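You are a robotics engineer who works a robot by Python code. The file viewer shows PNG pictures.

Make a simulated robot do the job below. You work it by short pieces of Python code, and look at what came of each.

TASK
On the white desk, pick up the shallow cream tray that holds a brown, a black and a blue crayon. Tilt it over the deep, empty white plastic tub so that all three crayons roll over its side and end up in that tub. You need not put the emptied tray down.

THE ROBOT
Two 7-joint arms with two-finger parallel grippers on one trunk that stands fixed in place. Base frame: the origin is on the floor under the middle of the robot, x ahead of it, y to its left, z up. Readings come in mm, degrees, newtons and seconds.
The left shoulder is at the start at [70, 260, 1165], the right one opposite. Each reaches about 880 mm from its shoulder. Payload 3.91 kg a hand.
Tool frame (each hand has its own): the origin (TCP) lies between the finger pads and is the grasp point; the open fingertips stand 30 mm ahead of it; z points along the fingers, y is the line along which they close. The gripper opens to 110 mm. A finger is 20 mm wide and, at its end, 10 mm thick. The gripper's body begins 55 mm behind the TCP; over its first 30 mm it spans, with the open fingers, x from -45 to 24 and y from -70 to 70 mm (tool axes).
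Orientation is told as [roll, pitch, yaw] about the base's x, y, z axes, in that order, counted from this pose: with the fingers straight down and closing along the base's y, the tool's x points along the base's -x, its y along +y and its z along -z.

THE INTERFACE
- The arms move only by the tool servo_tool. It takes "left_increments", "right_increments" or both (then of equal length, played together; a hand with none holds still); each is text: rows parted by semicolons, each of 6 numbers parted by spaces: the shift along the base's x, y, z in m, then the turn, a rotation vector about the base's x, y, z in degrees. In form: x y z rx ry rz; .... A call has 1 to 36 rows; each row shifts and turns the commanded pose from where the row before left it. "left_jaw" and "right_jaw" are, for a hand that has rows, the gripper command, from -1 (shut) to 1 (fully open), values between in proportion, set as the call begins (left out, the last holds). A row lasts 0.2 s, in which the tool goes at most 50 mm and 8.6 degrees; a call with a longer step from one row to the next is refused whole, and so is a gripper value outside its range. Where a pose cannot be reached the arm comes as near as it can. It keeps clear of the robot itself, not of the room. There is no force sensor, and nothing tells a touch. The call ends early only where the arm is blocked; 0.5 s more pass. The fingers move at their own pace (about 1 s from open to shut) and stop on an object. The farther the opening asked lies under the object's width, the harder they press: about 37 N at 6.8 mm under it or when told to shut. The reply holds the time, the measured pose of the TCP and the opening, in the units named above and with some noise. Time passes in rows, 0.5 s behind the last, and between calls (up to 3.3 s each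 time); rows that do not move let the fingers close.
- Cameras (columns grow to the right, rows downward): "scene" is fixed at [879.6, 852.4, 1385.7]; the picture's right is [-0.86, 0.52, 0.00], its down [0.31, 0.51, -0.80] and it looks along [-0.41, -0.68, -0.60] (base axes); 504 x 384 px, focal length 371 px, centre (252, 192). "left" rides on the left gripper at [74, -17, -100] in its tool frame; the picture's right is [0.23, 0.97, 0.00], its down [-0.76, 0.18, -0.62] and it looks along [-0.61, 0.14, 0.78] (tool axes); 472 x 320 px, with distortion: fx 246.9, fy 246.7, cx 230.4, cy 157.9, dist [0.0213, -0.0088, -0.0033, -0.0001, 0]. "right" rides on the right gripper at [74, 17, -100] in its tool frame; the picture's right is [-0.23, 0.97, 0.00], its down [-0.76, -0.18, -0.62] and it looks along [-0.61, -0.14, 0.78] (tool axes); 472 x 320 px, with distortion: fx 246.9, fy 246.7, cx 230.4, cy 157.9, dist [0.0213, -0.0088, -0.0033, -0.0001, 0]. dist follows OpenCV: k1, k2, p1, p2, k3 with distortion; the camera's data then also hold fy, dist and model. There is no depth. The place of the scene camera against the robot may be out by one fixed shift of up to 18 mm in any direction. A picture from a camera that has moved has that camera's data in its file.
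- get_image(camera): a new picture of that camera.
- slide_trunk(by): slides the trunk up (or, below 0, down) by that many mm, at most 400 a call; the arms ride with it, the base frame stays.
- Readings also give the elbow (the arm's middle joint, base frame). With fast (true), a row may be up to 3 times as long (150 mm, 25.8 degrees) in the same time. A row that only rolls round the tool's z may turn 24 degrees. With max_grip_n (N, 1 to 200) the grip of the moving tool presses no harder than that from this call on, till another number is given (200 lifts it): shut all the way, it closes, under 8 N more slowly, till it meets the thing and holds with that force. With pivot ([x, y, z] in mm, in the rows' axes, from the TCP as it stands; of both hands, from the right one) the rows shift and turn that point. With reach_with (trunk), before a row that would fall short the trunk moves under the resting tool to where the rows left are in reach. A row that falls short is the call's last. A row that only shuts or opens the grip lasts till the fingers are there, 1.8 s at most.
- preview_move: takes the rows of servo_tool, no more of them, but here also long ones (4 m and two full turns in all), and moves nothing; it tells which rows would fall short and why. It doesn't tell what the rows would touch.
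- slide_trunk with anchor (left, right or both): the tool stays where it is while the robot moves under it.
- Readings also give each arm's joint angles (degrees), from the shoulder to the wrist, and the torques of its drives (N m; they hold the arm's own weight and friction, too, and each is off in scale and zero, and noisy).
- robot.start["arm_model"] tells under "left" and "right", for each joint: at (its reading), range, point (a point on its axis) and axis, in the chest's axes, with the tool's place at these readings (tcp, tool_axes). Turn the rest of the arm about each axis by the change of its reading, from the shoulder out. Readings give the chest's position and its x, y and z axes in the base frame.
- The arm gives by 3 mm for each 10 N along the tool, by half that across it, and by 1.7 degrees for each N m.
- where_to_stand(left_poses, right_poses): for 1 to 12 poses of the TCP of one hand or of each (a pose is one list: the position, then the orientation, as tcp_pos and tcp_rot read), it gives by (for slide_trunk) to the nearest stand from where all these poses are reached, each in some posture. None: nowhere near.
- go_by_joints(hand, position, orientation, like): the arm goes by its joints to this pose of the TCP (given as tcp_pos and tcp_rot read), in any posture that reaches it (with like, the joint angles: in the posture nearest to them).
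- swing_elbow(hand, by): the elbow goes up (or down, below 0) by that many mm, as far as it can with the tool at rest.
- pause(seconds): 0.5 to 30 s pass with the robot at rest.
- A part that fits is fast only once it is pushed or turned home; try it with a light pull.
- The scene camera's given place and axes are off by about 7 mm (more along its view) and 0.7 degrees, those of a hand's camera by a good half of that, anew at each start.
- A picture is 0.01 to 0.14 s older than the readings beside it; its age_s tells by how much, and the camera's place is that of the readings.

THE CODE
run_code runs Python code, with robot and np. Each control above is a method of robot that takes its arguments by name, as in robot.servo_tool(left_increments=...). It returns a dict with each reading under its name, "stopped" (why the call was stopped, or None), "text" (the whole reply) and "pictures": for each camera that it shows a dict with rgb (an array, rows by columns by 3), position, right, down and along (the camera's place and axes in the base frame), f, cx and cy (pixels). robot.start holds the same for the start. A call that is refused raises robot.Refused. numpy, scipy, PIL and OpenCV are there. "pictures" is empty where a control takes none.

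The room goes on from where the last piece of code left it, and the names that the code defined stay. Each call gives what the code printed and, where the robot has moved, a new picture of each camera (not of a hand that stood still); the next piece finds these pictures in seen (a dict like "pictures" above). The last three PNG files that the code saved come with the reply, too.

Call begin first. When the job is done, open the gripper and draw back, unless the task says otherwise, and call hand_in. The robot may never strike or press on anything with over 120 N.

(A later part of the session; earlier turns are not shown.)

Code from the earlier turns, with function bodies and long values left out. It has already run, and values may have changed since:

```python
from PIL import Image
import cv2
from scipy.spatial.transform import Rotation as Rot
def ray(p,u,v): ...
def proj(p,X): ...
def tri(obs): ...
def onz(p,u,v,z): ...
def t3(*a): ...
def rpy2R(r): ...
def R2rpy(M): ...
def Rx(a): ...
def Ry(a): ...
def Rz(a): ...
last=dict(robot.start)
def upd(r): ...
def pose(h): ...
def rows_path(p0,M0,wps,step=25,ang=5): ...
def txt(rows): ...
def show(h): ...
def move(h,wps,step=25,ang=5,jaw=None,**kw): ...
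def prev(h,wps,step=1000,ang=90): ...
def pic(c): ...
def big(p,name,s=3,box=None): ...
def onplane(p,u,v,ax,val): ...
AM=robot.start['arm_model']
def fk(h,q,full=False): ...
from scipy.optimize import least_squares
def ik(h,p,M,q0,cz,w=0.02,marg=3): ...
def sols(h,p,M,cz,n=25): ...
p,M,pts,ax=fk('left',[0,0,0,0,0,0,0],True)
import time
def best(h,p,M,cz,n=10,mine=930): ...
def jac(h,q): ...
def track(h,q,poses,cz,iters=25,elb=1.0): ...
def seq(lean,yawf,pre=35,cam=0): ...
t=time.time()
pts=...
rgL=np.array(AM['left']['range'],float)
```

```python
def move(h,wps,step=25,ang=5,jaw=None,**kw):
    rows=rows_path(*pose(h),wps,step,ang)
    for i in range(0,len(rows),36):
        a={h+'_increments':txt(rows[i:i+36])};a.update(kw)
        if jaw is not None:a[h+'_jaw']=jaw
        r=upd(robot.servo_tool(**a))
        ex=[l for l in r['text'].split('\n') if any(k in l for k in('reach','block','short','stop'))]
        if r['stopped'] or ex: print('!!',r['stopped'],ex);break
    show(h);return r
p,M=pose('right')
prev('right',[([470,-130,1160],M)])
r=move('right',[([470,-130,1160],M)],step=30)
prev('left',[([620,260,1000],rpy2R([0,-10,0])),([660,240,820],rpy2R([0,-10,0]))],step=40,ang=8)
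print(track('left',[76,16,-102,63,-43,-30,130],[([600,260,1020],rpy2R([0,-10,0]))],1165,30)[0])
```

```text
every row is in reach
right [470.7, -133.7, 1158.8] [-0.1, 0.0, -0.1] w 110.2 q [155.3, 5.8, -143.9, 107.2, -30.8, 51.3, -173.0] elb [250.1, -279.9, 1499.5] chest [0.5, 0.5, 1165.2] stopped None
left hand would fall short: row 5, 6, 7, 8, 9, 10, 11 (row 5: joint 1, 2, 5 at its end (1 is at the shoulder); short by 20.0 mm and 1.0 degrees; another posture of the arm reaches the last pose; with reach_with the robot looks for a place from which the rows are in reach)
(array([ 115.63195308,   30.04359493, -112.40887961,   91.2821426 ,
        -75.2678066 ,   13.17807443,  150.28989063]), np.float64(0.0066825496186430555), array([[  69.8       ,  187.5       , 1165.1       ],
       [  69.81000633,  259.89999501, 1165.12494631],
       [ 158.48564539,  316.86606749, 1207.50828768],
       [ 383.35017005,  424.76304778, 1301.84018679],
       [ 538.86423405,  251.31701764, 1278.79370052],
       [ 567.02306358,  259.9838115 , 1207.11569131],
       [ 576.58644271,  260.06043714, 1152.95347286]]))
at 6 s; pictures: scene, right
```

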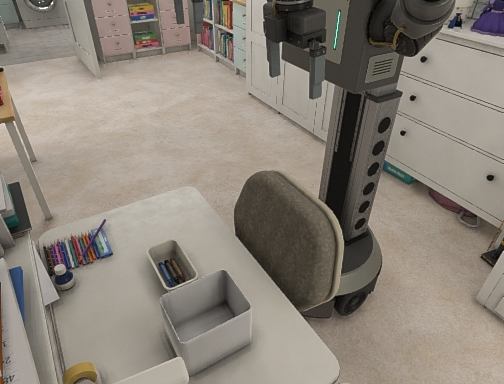

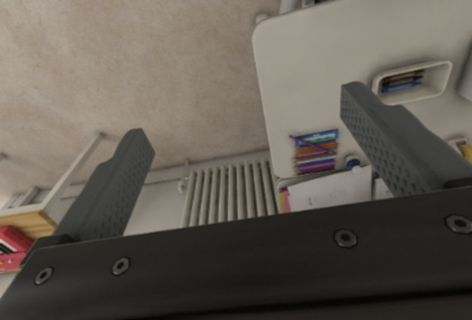

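```python
RA=seen['right']
q,e,pts=track('left',[115,30,-112,91,-75,13,150],[([540,330,1090],rpy2R([0,-10,0]))],1165,30)[0];print(q.round(),e,pts[3])
try:
    r=upd(robot.go_by_joints(hand='left',position=[540,330,1090],orientation=[0,-10,0],like=[float(x) for x in q.round(1)]))
    print(r['text'])
    prev('left',[([620,260,1000],rpy2R([0,-10,0])),([660,240,820],rpy2R([0,-10,0]))],step=40,ang=8)
except robot.Refused as ex: print('refused',ex)
```

```text
[ 132.   40. -121.  103.  -76.   21.  149.] 0.005617642242612031 [ 308.2246376   483.62101996 1358.21745526]
clock: 11.8
left_tcp_pos: [540.4, 331.1, 1089.3]
left_tcp_rot: [-0.3, -9.9, 0.1]
left_grip_width: 110.2
left_joint angles: [131.6, 40.3, -120.0, 103.0, -76.3, 21.2, 149.1]
left_joint torques: [17.68, -6.34, 6.53, -3.06, 0.11, -0.02, -0.11]
left_elbow: [309.2, 485.1, 1355.6]
right_tcp_pos: [470.0, -133.6, 1158.8]
right_tcp_rot: [-0.1, -0.1, -0.1]
right_grip_width: 110.2
right_joint angles: [155.6, 5.4, -144.5, 107.2, -29.8, 51.4, -172.5]
right_joint torques: [14.0, 2.94, 2.24, -5.97, 0.04, 0.16, 0.12]
right_elbow: [248.9, -280.3, 1498.8]
trunk travel left (down, up): [-675.0, 265.0]
chest position: [0.3, 0.4, 1165.0]
chest axes: [[1.0, 0.0, -0.0003], [0.0, 1.0, -0.0001], [0.0003, 0.0001, 1.0]]
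every row is in reach
at 12 s; pictures: scene, left
```

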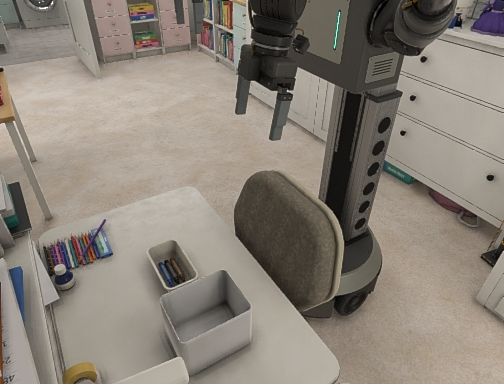

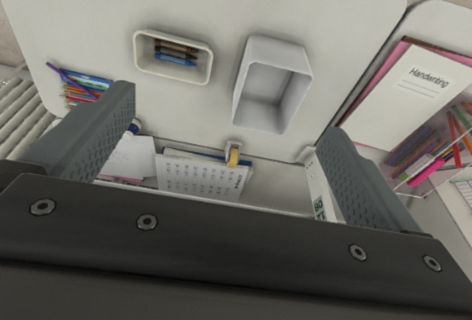

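```python
V=[seen['left']]
r=move('left',[([640,420,960],rpy2R([0,-3,0]))],step=30);V.append(pic('left'))
r=move('left',[([650,330,900],rpy2R([0,-5,0]))],step=30);V.append(pic('left'))
r=move('left',[([660,220,820],rpy2R([0,-8,0]))],step=30);V.append(pic('left'))
for i in (1,2,3): big(V[i],f'v{i}.png')
```

```text
left [637.6, 419.3, 958.2] [0.2, -3.0, -0.2] w 110.2 q [111.6, 32.9, -131.2, 65.0, -68.0, 26.6, 121.6] elb [385.9, 446.4, 1266.9] chest [-0.9, -0.2, 1164.7] stopped None
left [649.0, 331.6, 902.2] [0.1, -4.8, 0.0] w 110.2 q [104.0, 27.9, -124.0, 69.6, -64.6, 17.6, 133.3] elb [408.7, 416.9, 1233.8] chest [0.7, -1.5, 1164.3] stopped None
left [660.6, 215.9, 816.6] [-0.1, -8.3, 0.2] w 110.2 q [93.9, 15.9, -122.0, 66.0, -57.8, 8.9, 144.1] elb [442.3, 336.5, 1172.4] chest [0.1, 0.2, 1164.6] stopped None
at 17 s; pictures: scene, left, v1.png, v2.png, v3.png
```

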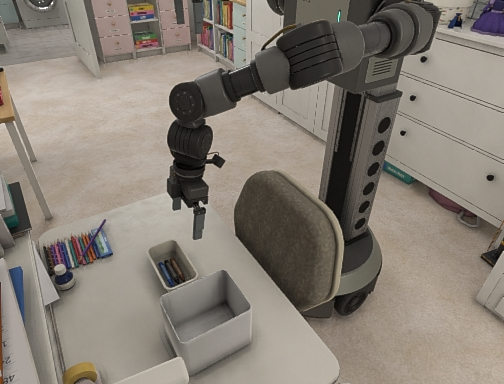

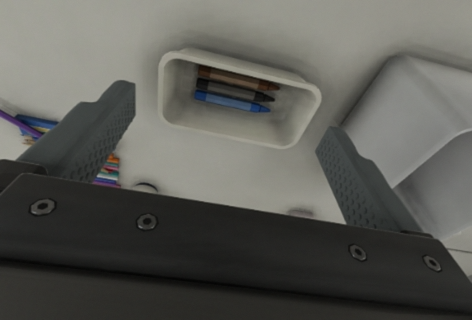

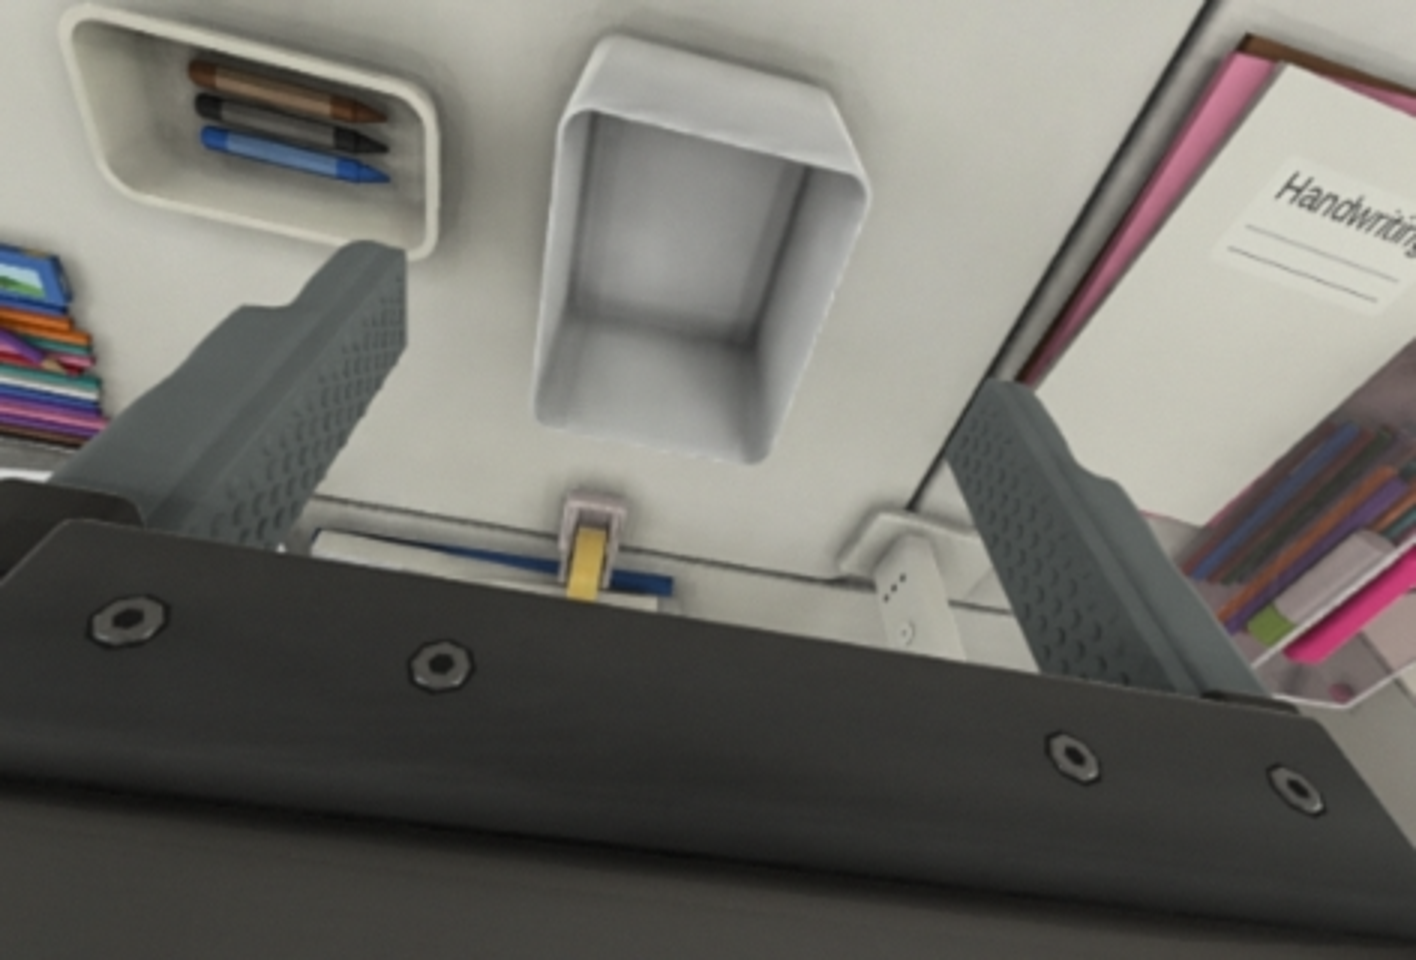

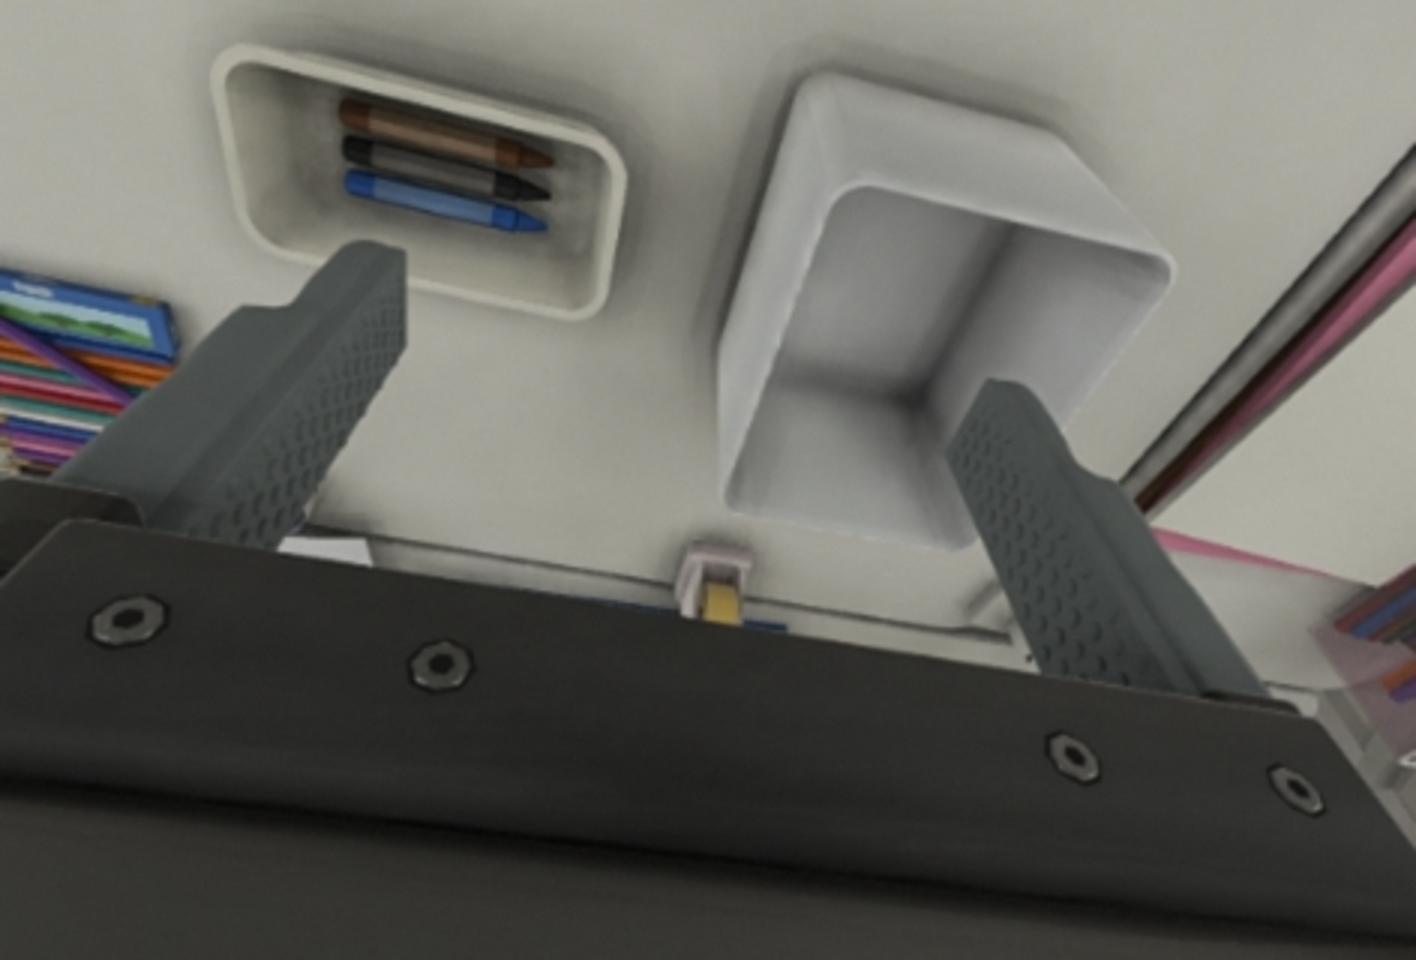

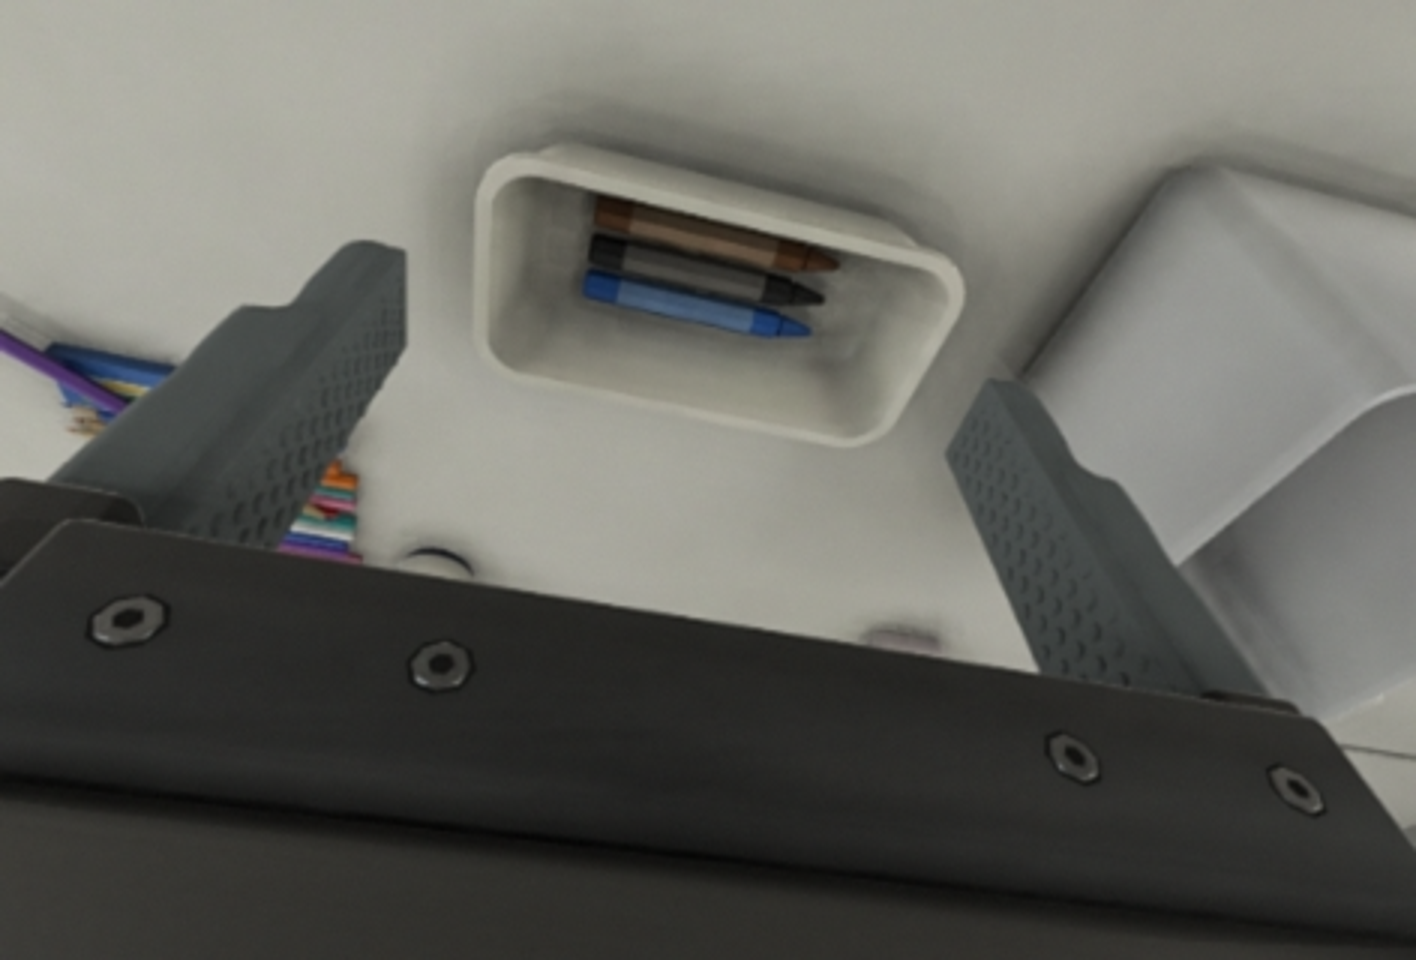

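```python
for nm,a in dict(brown=[(387,118),(556,162),(840,265)],black=[(389,149),(551,196),(824,299)],blue=[(391,180),(548,229),(811,332)],blueback=[(202,138),(346,182),(585,283)],blackback=[(196,104),(343,150),(590,249)]).items():
    print(nm,t3(*[(V[i+1],)+a[i] for i in range(3)]))
def fitrect(E,x0):
    # E: list of (pic,side,u,v); sides: 0:-y 1:-x 2:+y 3:+x
    def f(x):
        cx,cy,z,hx,hy,th=x;res=[]
        for p,s,u,v in E:
            o,d=ray(p,u/3,v/3);X=o+d*(z-o[2])/d[2];l=Rz(-th)@(X-[cx,cy,z])
            res.append([-l[1]-hy,-l[0]-hx,l[1]-hy,l[0]-hx][s])
        return np.array(res)
    s=least_squares(f,x0);print(s.x.round(1),s.fun.round(1));return s.x
E=[]
for i,sd in zip((1,2,3),([[(63,45),(96,155)],[(110,8),(390,73)],[(440,130),(438,230)],[(150,205),(330,245)]],
  [[(213,95),(238,210)],[(270,49),(580,122)],[(625,195),(609,285)],[(290,260),(550,317)]],
  [[(476,210),(476,330)],[(545,153),(920,247)],[(955,318),(900,412)],[(530,383),(820,442)]])):
    for s,pp in enumerate(sd):
        for u,v in pp:E.append((V[i],s,u,v))
TR=fitrect(E,[720,230,700,40,75,0])
E2=[(V[1],0,557,140),(V[1],0,535,400),(V[1],1,610,109),(V[1],1,840,168),(V[1],2,865,215),(V[1],2,775,445),(V[1],3,570,429),(V[1],3,735,461),
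 (V[2],0,822,225),(V[2],0,728,480),(V[2],1,890,185),(V[2],1,1140,248),(V[2],2,1165,290),(V[2],2,1070,420),(V[2],3,760,516),(V[2],3,935,547),(V[3],0,1350,412),(V[3],0,1190,548)]
TB=fitrect(E2,[720,430,775,75,56,0])
def rrect(cx,cy,z,hx,hy,th,r):
    pts=[]
    for sx,sy,a0 in((1,1,0),(-1,1,90),(-1,-1,180),(1,-1,270)):
        for a in np.radians(np.linspace(a0,a0+90,7)):
            pts.append([sx*(hx-r)+r*np.cos(a),sy*(hy-r)+r*np.sin(a),0])
    return np.array(pts)@Rz(th).T+[cx,cy,z]
def overlay(p,curves,name,s=3,box=None):
    im=np.array(Image.fromarray(p['rgb']).resize((p['rgb'].shape[1]*s,p['rgb'].shape[0]*s),Image.BICUBIC))
    for c,col in curves:
        cv2.polylines(im,[np.round(proj(p,c)*s).astype(np.int32)],True,col,1,cv2.LINE_AA)
    im=Image.fromarray(im)
    if box: im=im.crop([b*s for b in box])
    im.save(name)
overlay(V[3],[(rrect(*TR,15),(255,0,0))],'a.png',6,(140,30,340,170))
overlay(V[2],[(rrect(*TR,15),(255,0,0)),(rrect(*TB,10),(255,0,0))],'b.png')
overlay(RA,[(rrect(*TR,15),(255,0,0)),(rrect(*TB,10),(255,0,0))],'c.png',8,(350,30,472,130))
```

```text
brown (array([704.9, 278.5, 662. ]), [0.2, 0.4, 0.5])
black (array([720.6, 278.2, 661.2]), [0.6, 0.5, 0.4])
blue (array([736.4, 278.5, 661.4]), [0.7, 0.7, 0.2])
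blueback (array([736.1, 187.8, 662.6]), [0.4, 0.5, 0.2])
blackback (array([720.8, 188.1, 663. ]), [0.9, 0.7, 0.3])
[7.180e+02 2.335e+02 6.958e+02 4.340e+01 7.820e+01 1.000e-01] [-1.3 -1.4 -0.7  1.4  1.  -0.1 -0.8 -0.2  1.   0.3 -0.9  1.1 -0.8 -1.1
 -0.6  0.4  1.   0.3  0.1 -1.   0.3  0.7 -0.   1.2]
[7.167e+02 4.329e+02 7.711e+02 7.360e+01 5.910e+01 2.000e-01] [ 0.6 -1.1  0.6 -0.4  0.2  0.4 -1.4 -0.   0.2  0.4  0.4 -0.6 -0.8  0.2
  0.4  1.   0.3 -0.4]
at 17 s; pictures: a.png, b.png, c.png
```

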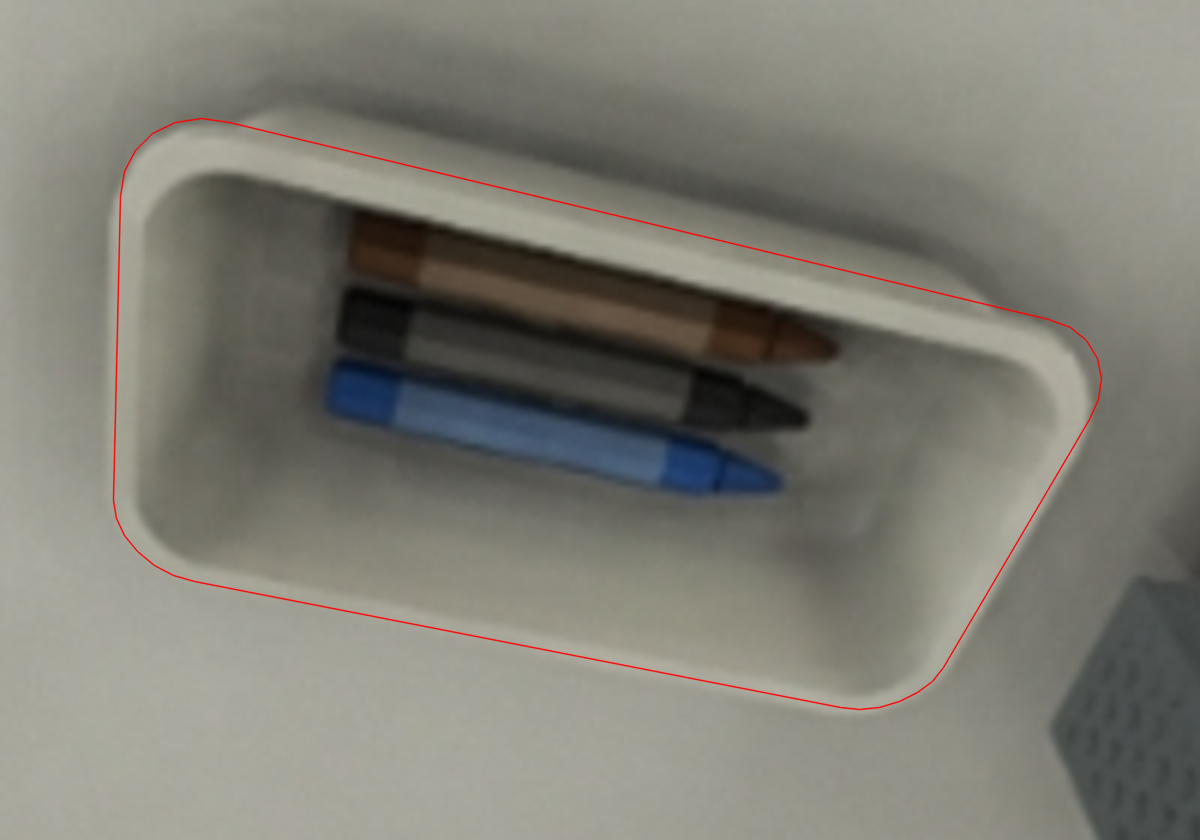

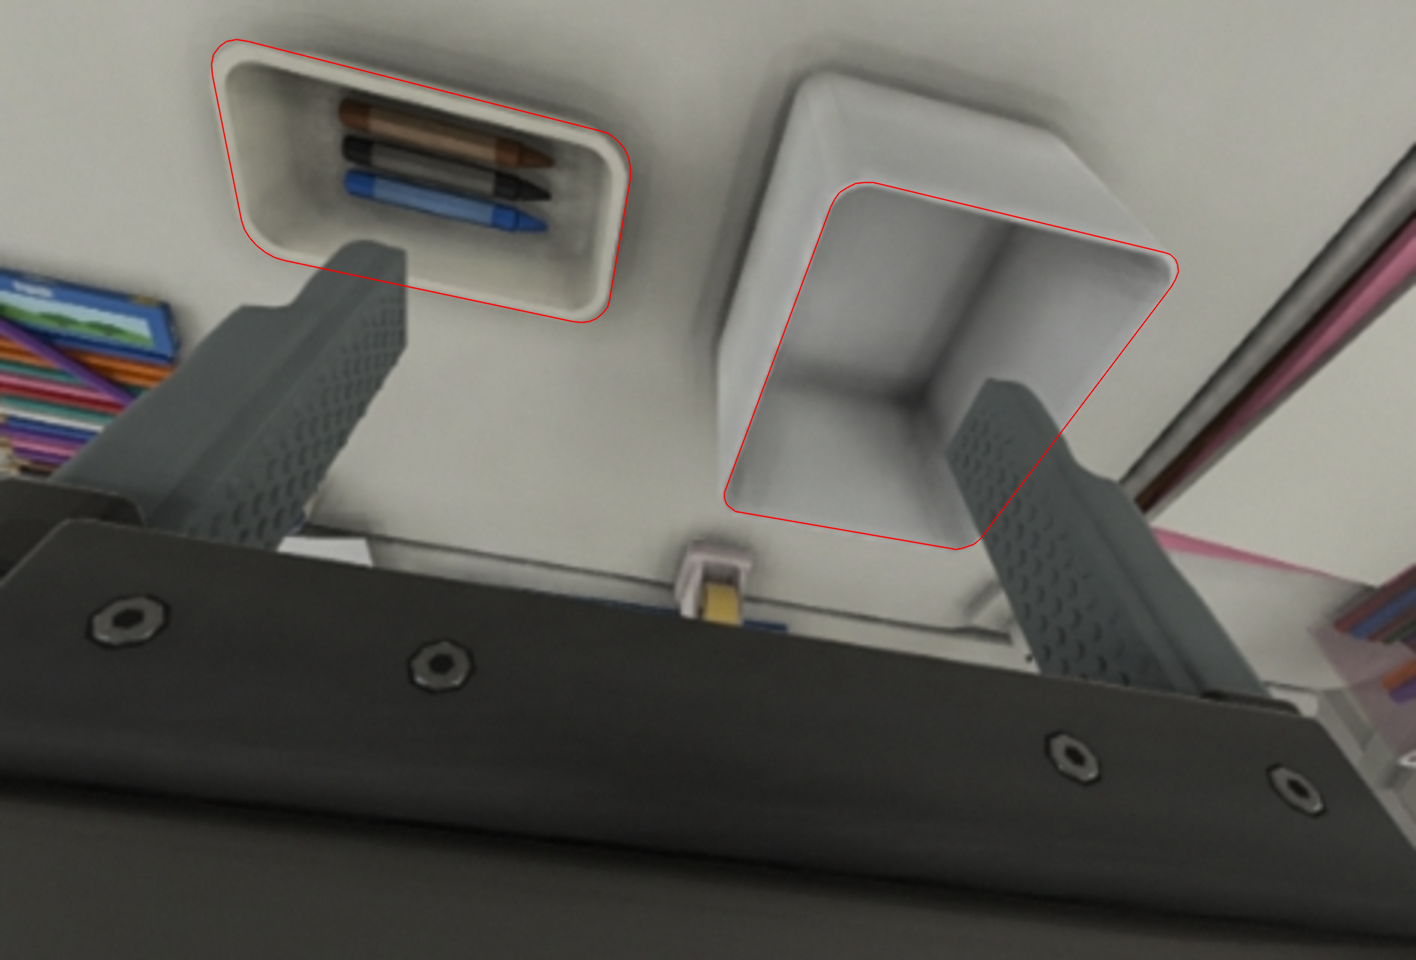

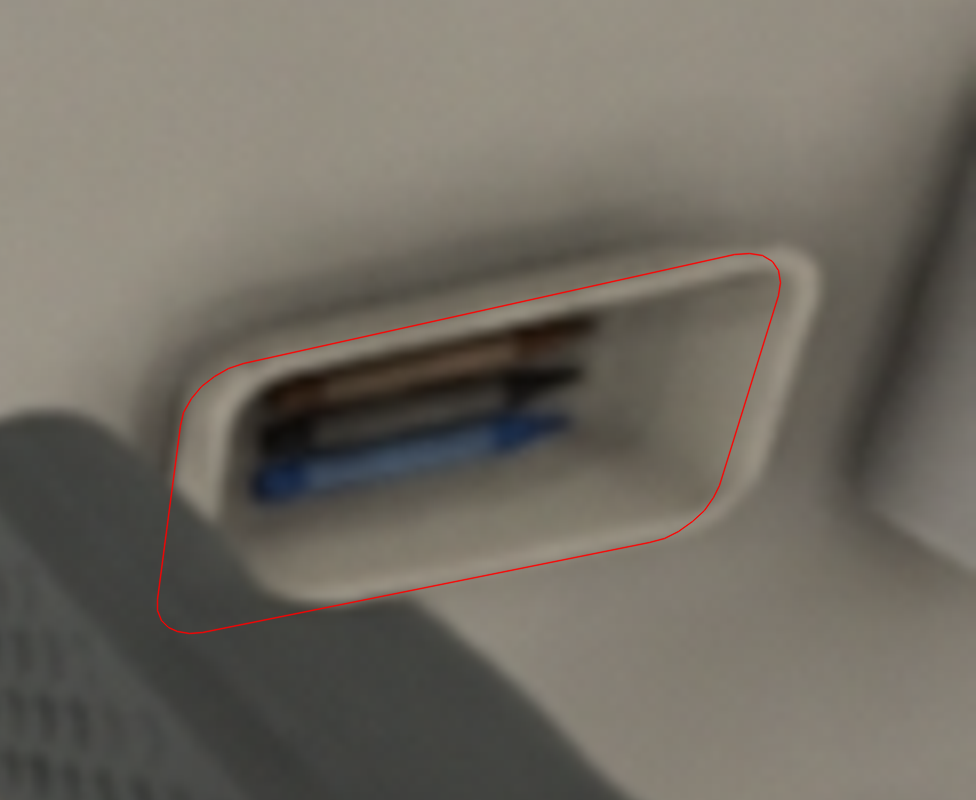

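```python
r=move('left',[([670,165,790],rpy2R([0,-25,0])),([675,170,755],rpy2R([0,-30,0]))],step=20,ang=4)
robot.pause(seconds=0.5)
V.append(pic('left'))
overlay(V[4],[(rrect(720,233,700,42,77,0,15),(255,0,0))],'a.png',4,(120,0,472,220))
big(V[4],'b.png',6,(170,20,350,180))
```

```text
left [677.4, 174.3, 757.6] [0.3, -29.8, -0.1] w 110.2 q [84.8, 16.3, -119.8, 74.1, -43.2, -22.4, 147.3] elb [437.2, 337.8, 1117.3] chest [0.2, -0.1, 1164.6] stopped None
at 19 s; pictures: scene, left, a.png, b.png
```

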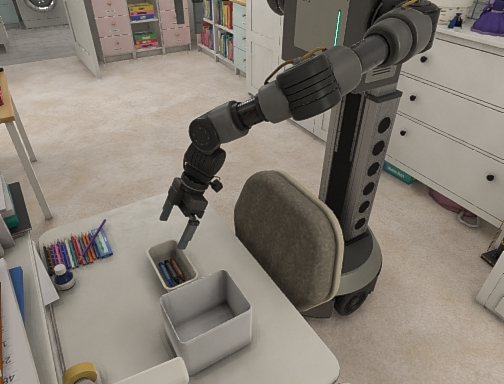

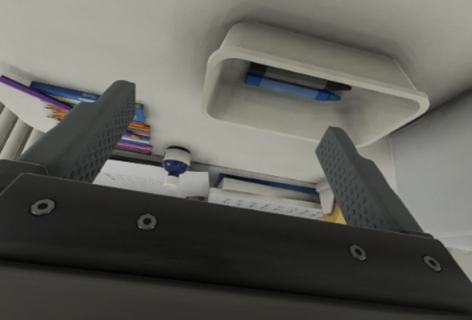

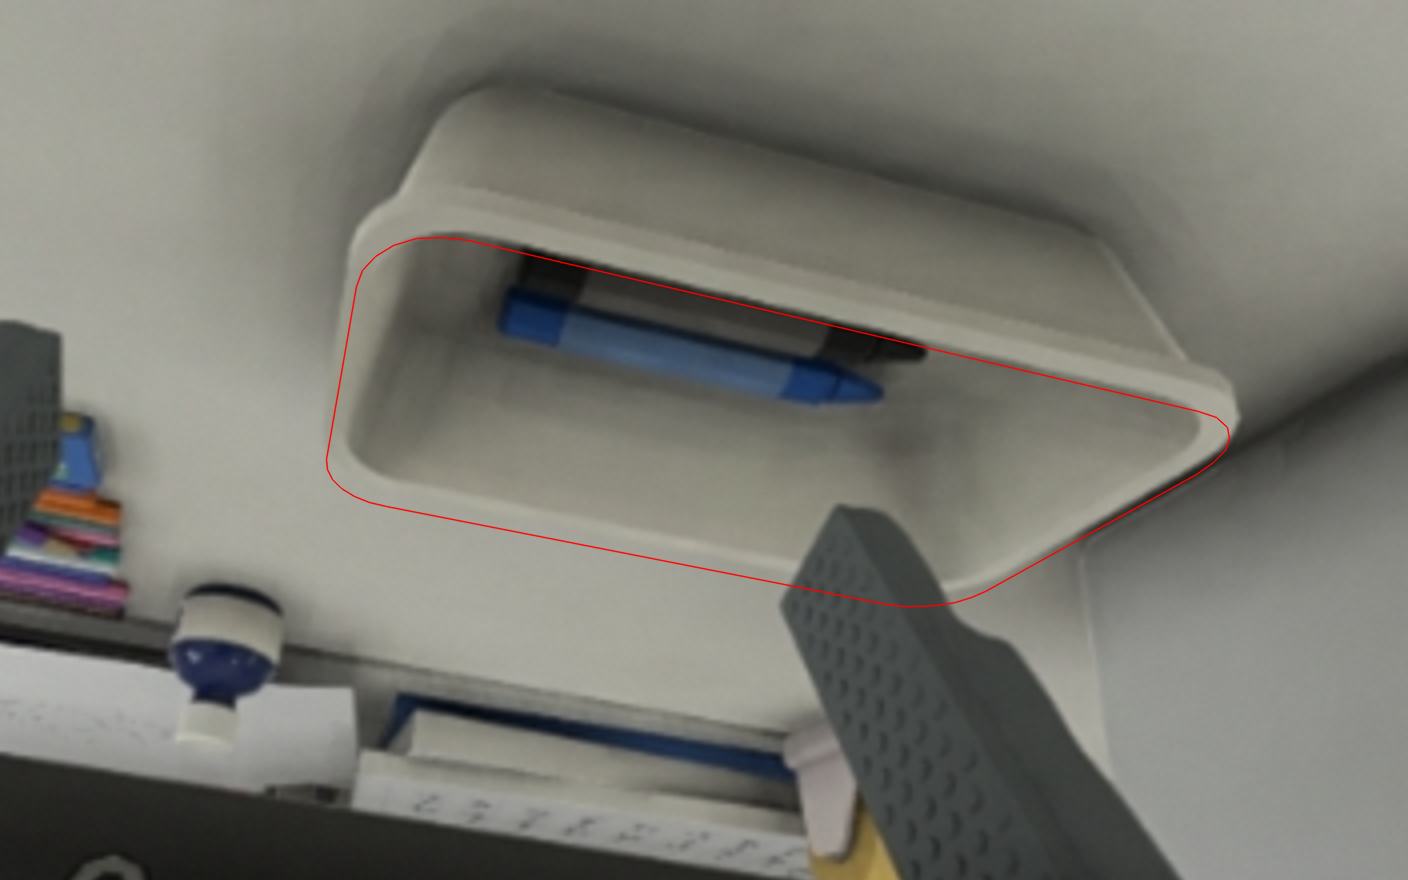

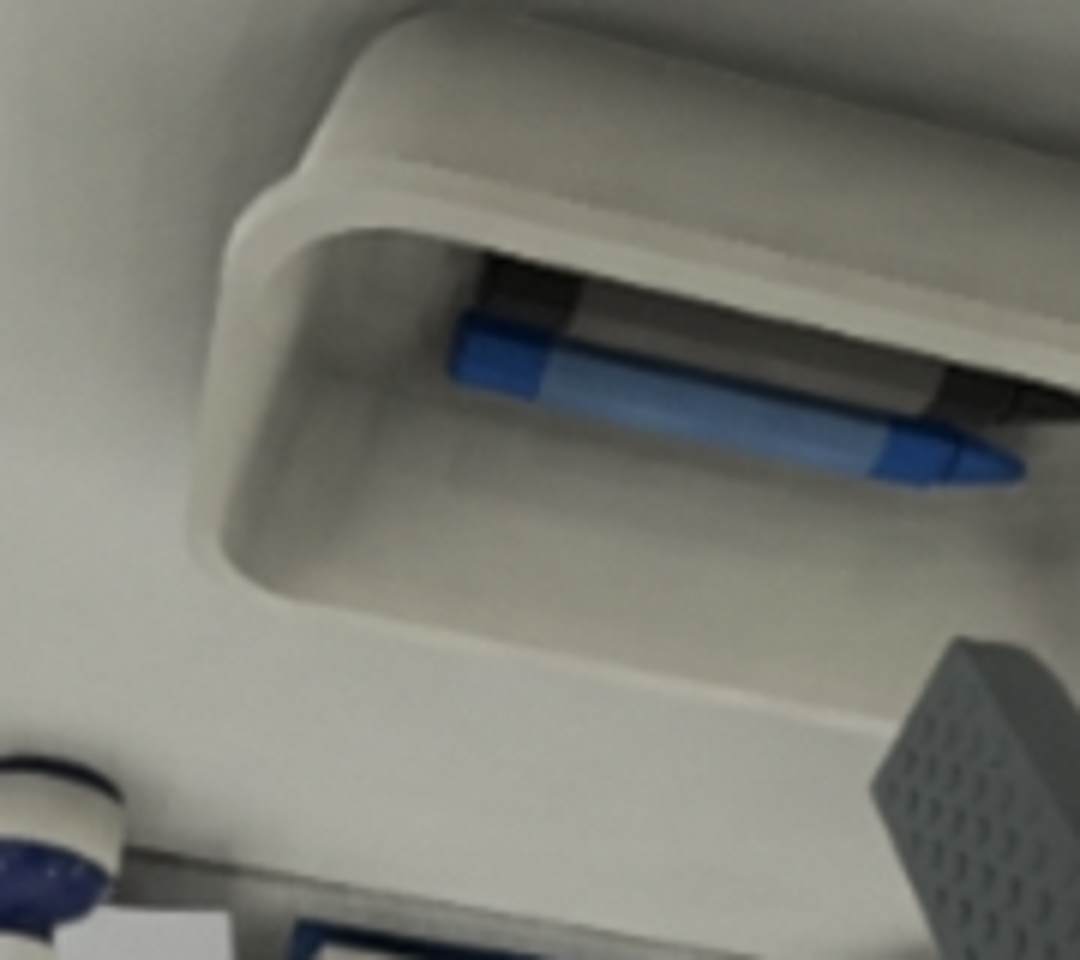

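```python
def pic(c):
    r=upd(robot.get_image(camera=c));return r['pictures'][c]
def settle(t=0.5): return upd(robot.pause(seconds=t))
pic('left');show('left')
c4=lambda u,v:((u/4+120)*3,v/4*3)
E=[]
for i,sd in zip((1,2,3),([[(76,45),(110,160)],[(115,22),(390,92)],[(424,130),(426,225)],[]],
  [[(225,100),(250,205)],[(270,66),(580,143)],[(610,195),(594,285)],[]],
  [[(491,210),(489,335)],[(550,178),(915,266)],[(942,312),(880,415)],[]])):
    for s,pp in enumerate(sd):
        for u,v in pp:E.append((V[i],s,u,v))
for s,u,v in [(1,470,238),(1,1160,393),(2,1180,455),(2,1010,560),(3,420,485),(3,780,562),(0,352,420)]: E.append((V[4],s)+c4(u,v))
TI=fitrect(E,[720,230,700,40,75,0])
for z in (650,654,658):
    print(z,[onz(V[4],*(np.array(c4(u,v))/3),z) for u,v in[(560,92),(1060,222)]],[onz(V[3],u/3,v/3,z) for u,v in [(590,146),(880,217)]])
cx,cy,zt=TI[:3]
def traycurves(zb=653,dr=7):
    return [(rrect(cx,cy,zt,TI[3],TI[4],0,12),(255,0,0)),(rrect(cx,cy,zt,TI[3]+5,TI[4]+5,0,17),(0,255,0)),(rrect(cx,cy,zt-4,TI[3]+5,TI[4]+5,0,17),(0,255,0)),(rrect(cx,cy,zb,TI[3]+2-dr,TI[4]+2-dr,0,9),(0,0,255))]
overlay(V[4],traycurves(),'a.png',5,(190,0,450,170))
overlay(V[3],traycurves(),'b.png',6,(140,30,340,170))
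```

```text
left [677.4, 174.3, 757.6] [0.3, -29.8, -0.1] w 110.2 q [84.8, 16.3, -119.8, 74.1, -43.2, -22.4, 147.3] elb [437.2, 337.8, 1117.3] chest [0.2, -0.1, 1164.6] stopped None
[717.8 233.3 697.4  37.5  72.6  -0. ] [-2.3 -2.8  0.4 -0.   0.1  0.5  1.7 -0.3 -0.6 -0.2 -0.9 -1.6  1.8  0.9
 -0.4 -0.8  0.1 -0.8  0.1  1.5  0.4  2.2 -1.1  1.1  1. ]
650 [array([690.4, 185.7, 650. ]), array([690.5, 286.9, 650. ])] [array([690.2, 182.4, 650. ]), array([690. , 289.2, 650. ])]
654 [array([687.2, 184.9, 654. ]), array([687.3, 283.6, 654. ])] [array([688.3, 182.7, 654. ]), array([688.2, 287.8, 654. ])]
658 [array([684.1, 184.2, 658. ]), array([684.1, 280.3, 658. ])] [array([686.5, 183. , 658. ]), array([686.4, 286.4, 658. ])]
at 19 s; pictures: a.png, b.png
```

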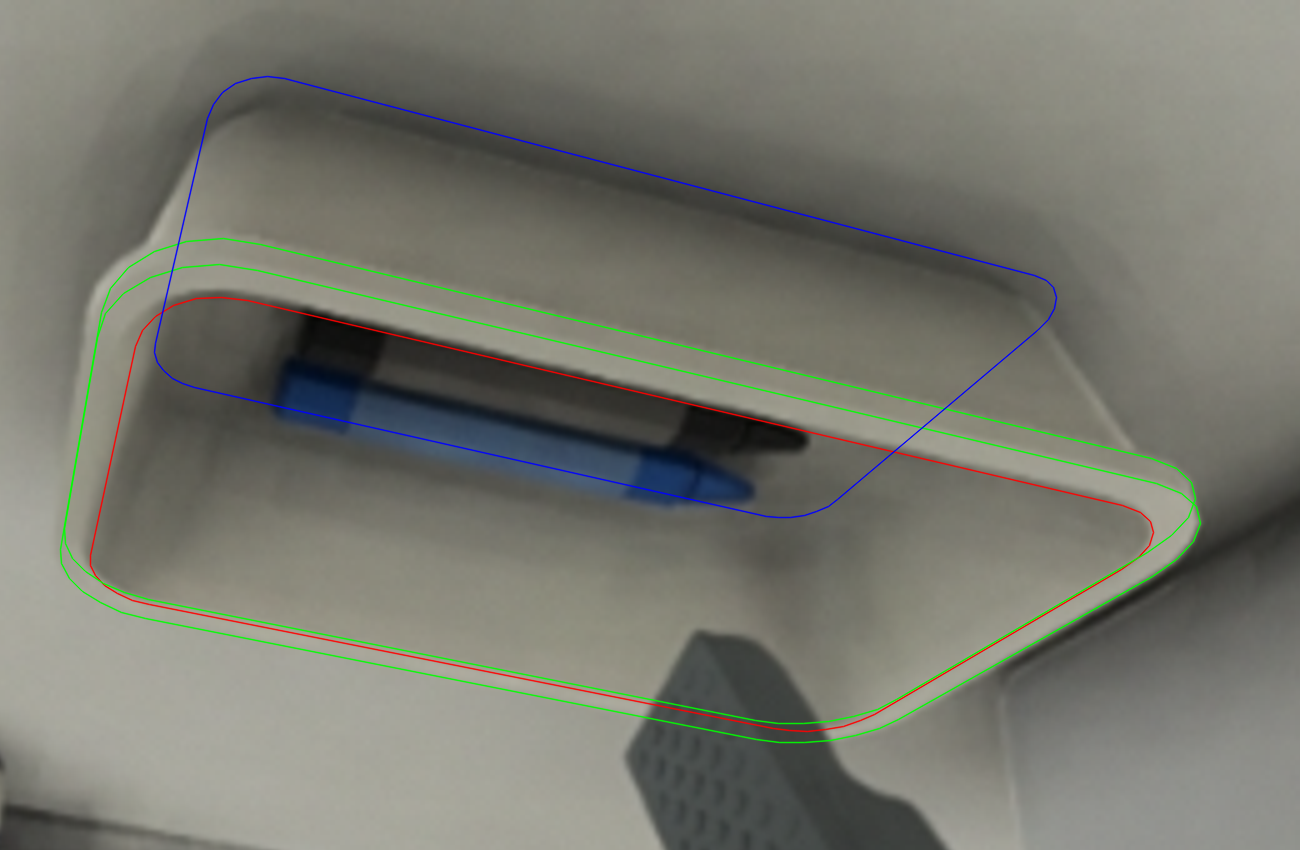

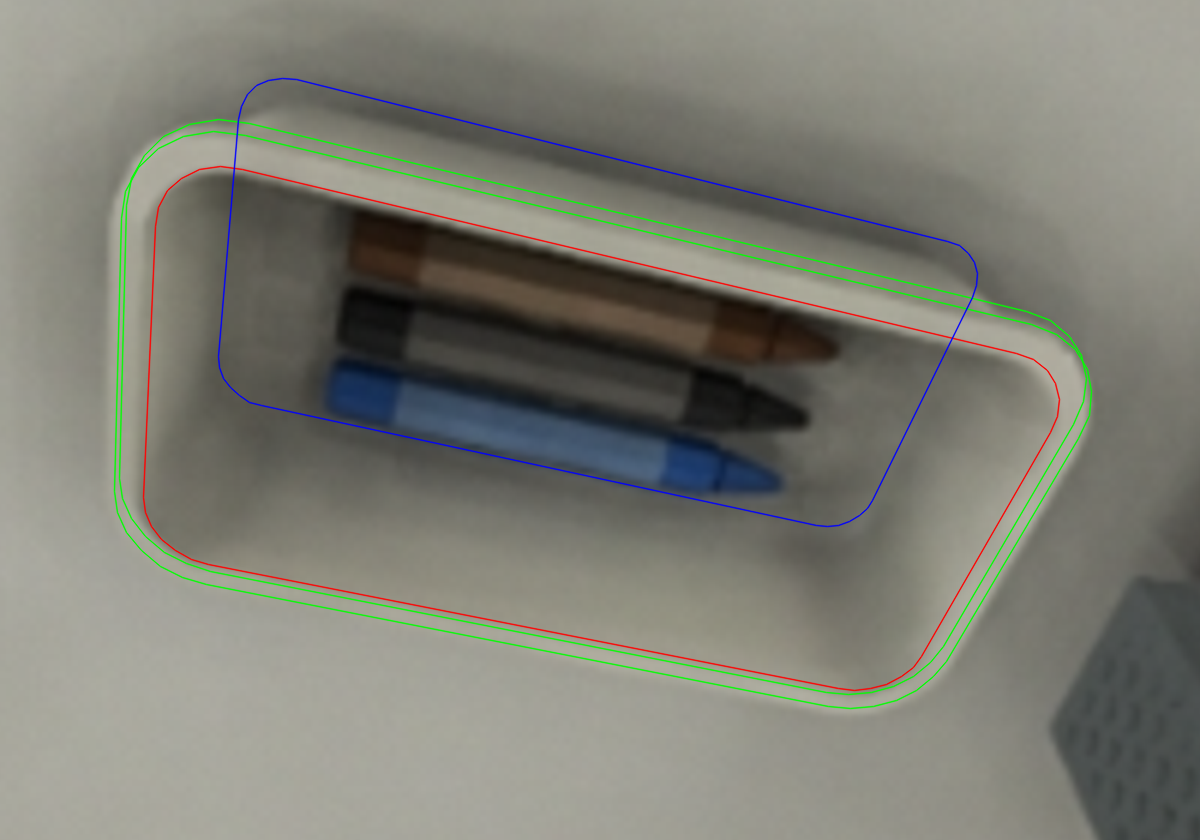

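```python
G=Rx(9)@rpy2R([0,-35,0])
pg=np.array([711,157.,698]);upw=Rx(9)@[0,0,1.]
r=move('left',[(pg+upw*48,G)],step=12,ang=3,jaw=-1+2*20/110)
settle(0.6);show('left')
V.append(pic('left'))
def fingers(h='left'):
    p,M=pose(h);w=last[h+'_grip_width']/2
    return [(np.array([[x,s*w,z] for x,z in((-10,-20),(-10,30),(10,30),(10,-20))])@M.T+p,(255,255,0)) for s in(-1,1)]
overlay(V[5],traycurves()[:3]+fingers(),'a.png',4,(120,0,472,220))
```

```text
left [710.0, 148.8, 744.9] [10.8, -34.4, -6.3] w 19.9 q [80.6, 7.2, -118.2, 60.3, -46.3, -27.8, 141.4] elb [443.8, 281.4, 1085.9] chest [0.4, -0.3, 1163.9] stopped None
left [710.2, 148.7, 745.1] [10.8, -34.4, -6.3] w 19.9 q [80.6, 7.2, -118.2, 60.4, -46.3, -27.8, 141.4] elb [440.6, 281.3, 1091.1] chest [0.5, -0.4, 1163.9] stopped None
at 21 s; pictures: scene, left, a.png
```

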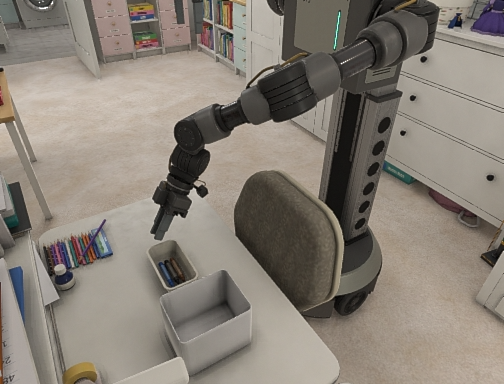

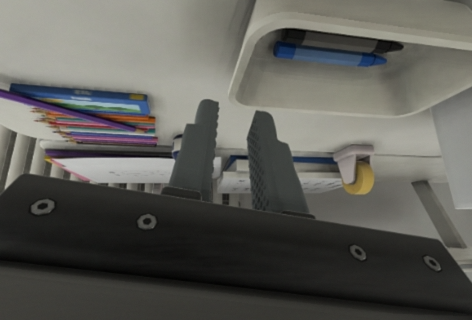

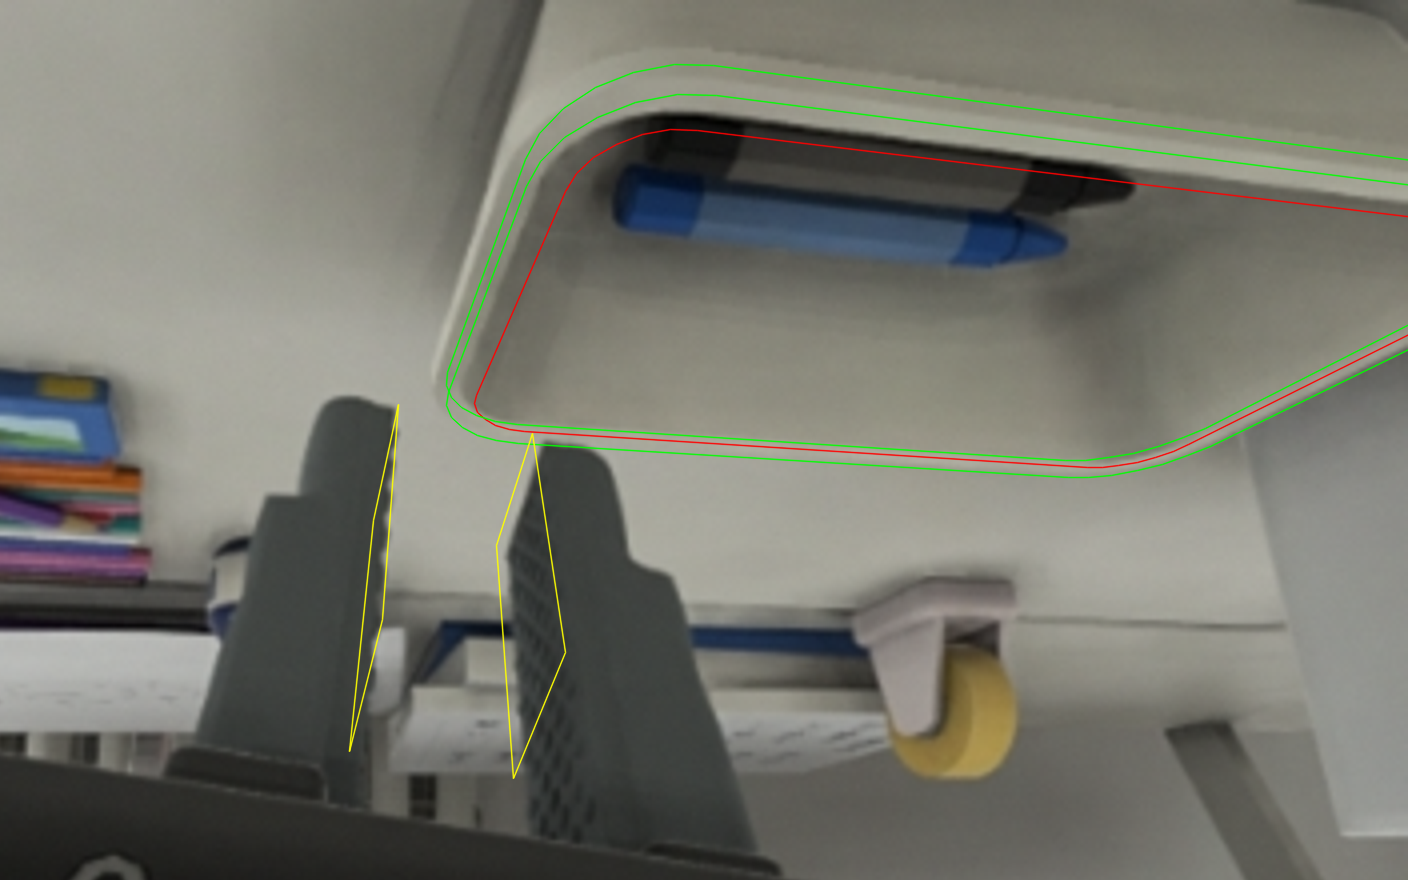

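```python
pg=np.array([710,154.5,698])
r=move('left',[(pg+upw*40,G),(pg+upw*15,G)],step=8,ang=3)
settle(0.5);show('left')
V.append(pic('left'))
overlay(V[-1],traycurves()[:3]+fingers(),'a.png',4,(120,0,472,220))
big(pic('scene'),'b.png',6,(120,170,260,310))
```

```text
left [710.9, 150.2, 713.5] [10.8, -34.4, -6.3] w 19.9 q [76.9, 6.0, -118.9, 55.4, -42.4, -27.4, 138.3] elb [433.4, 273.7, 1060.6] chest [0.7, -0.5, 1163.9] stopped None
left [710.9, 150.2, 713.8] [10.8, -34.4, -6.3] w 19.9 q [76.9, 6.1, -118.9, 55.5, -42.5, -27.4, 138.4] elb [433.4, 273.7, 1060.6] chest [0.6, -0.5, 1163.9] stopped None
at 23 s; pictures: scene, left, a.png, b.png
```

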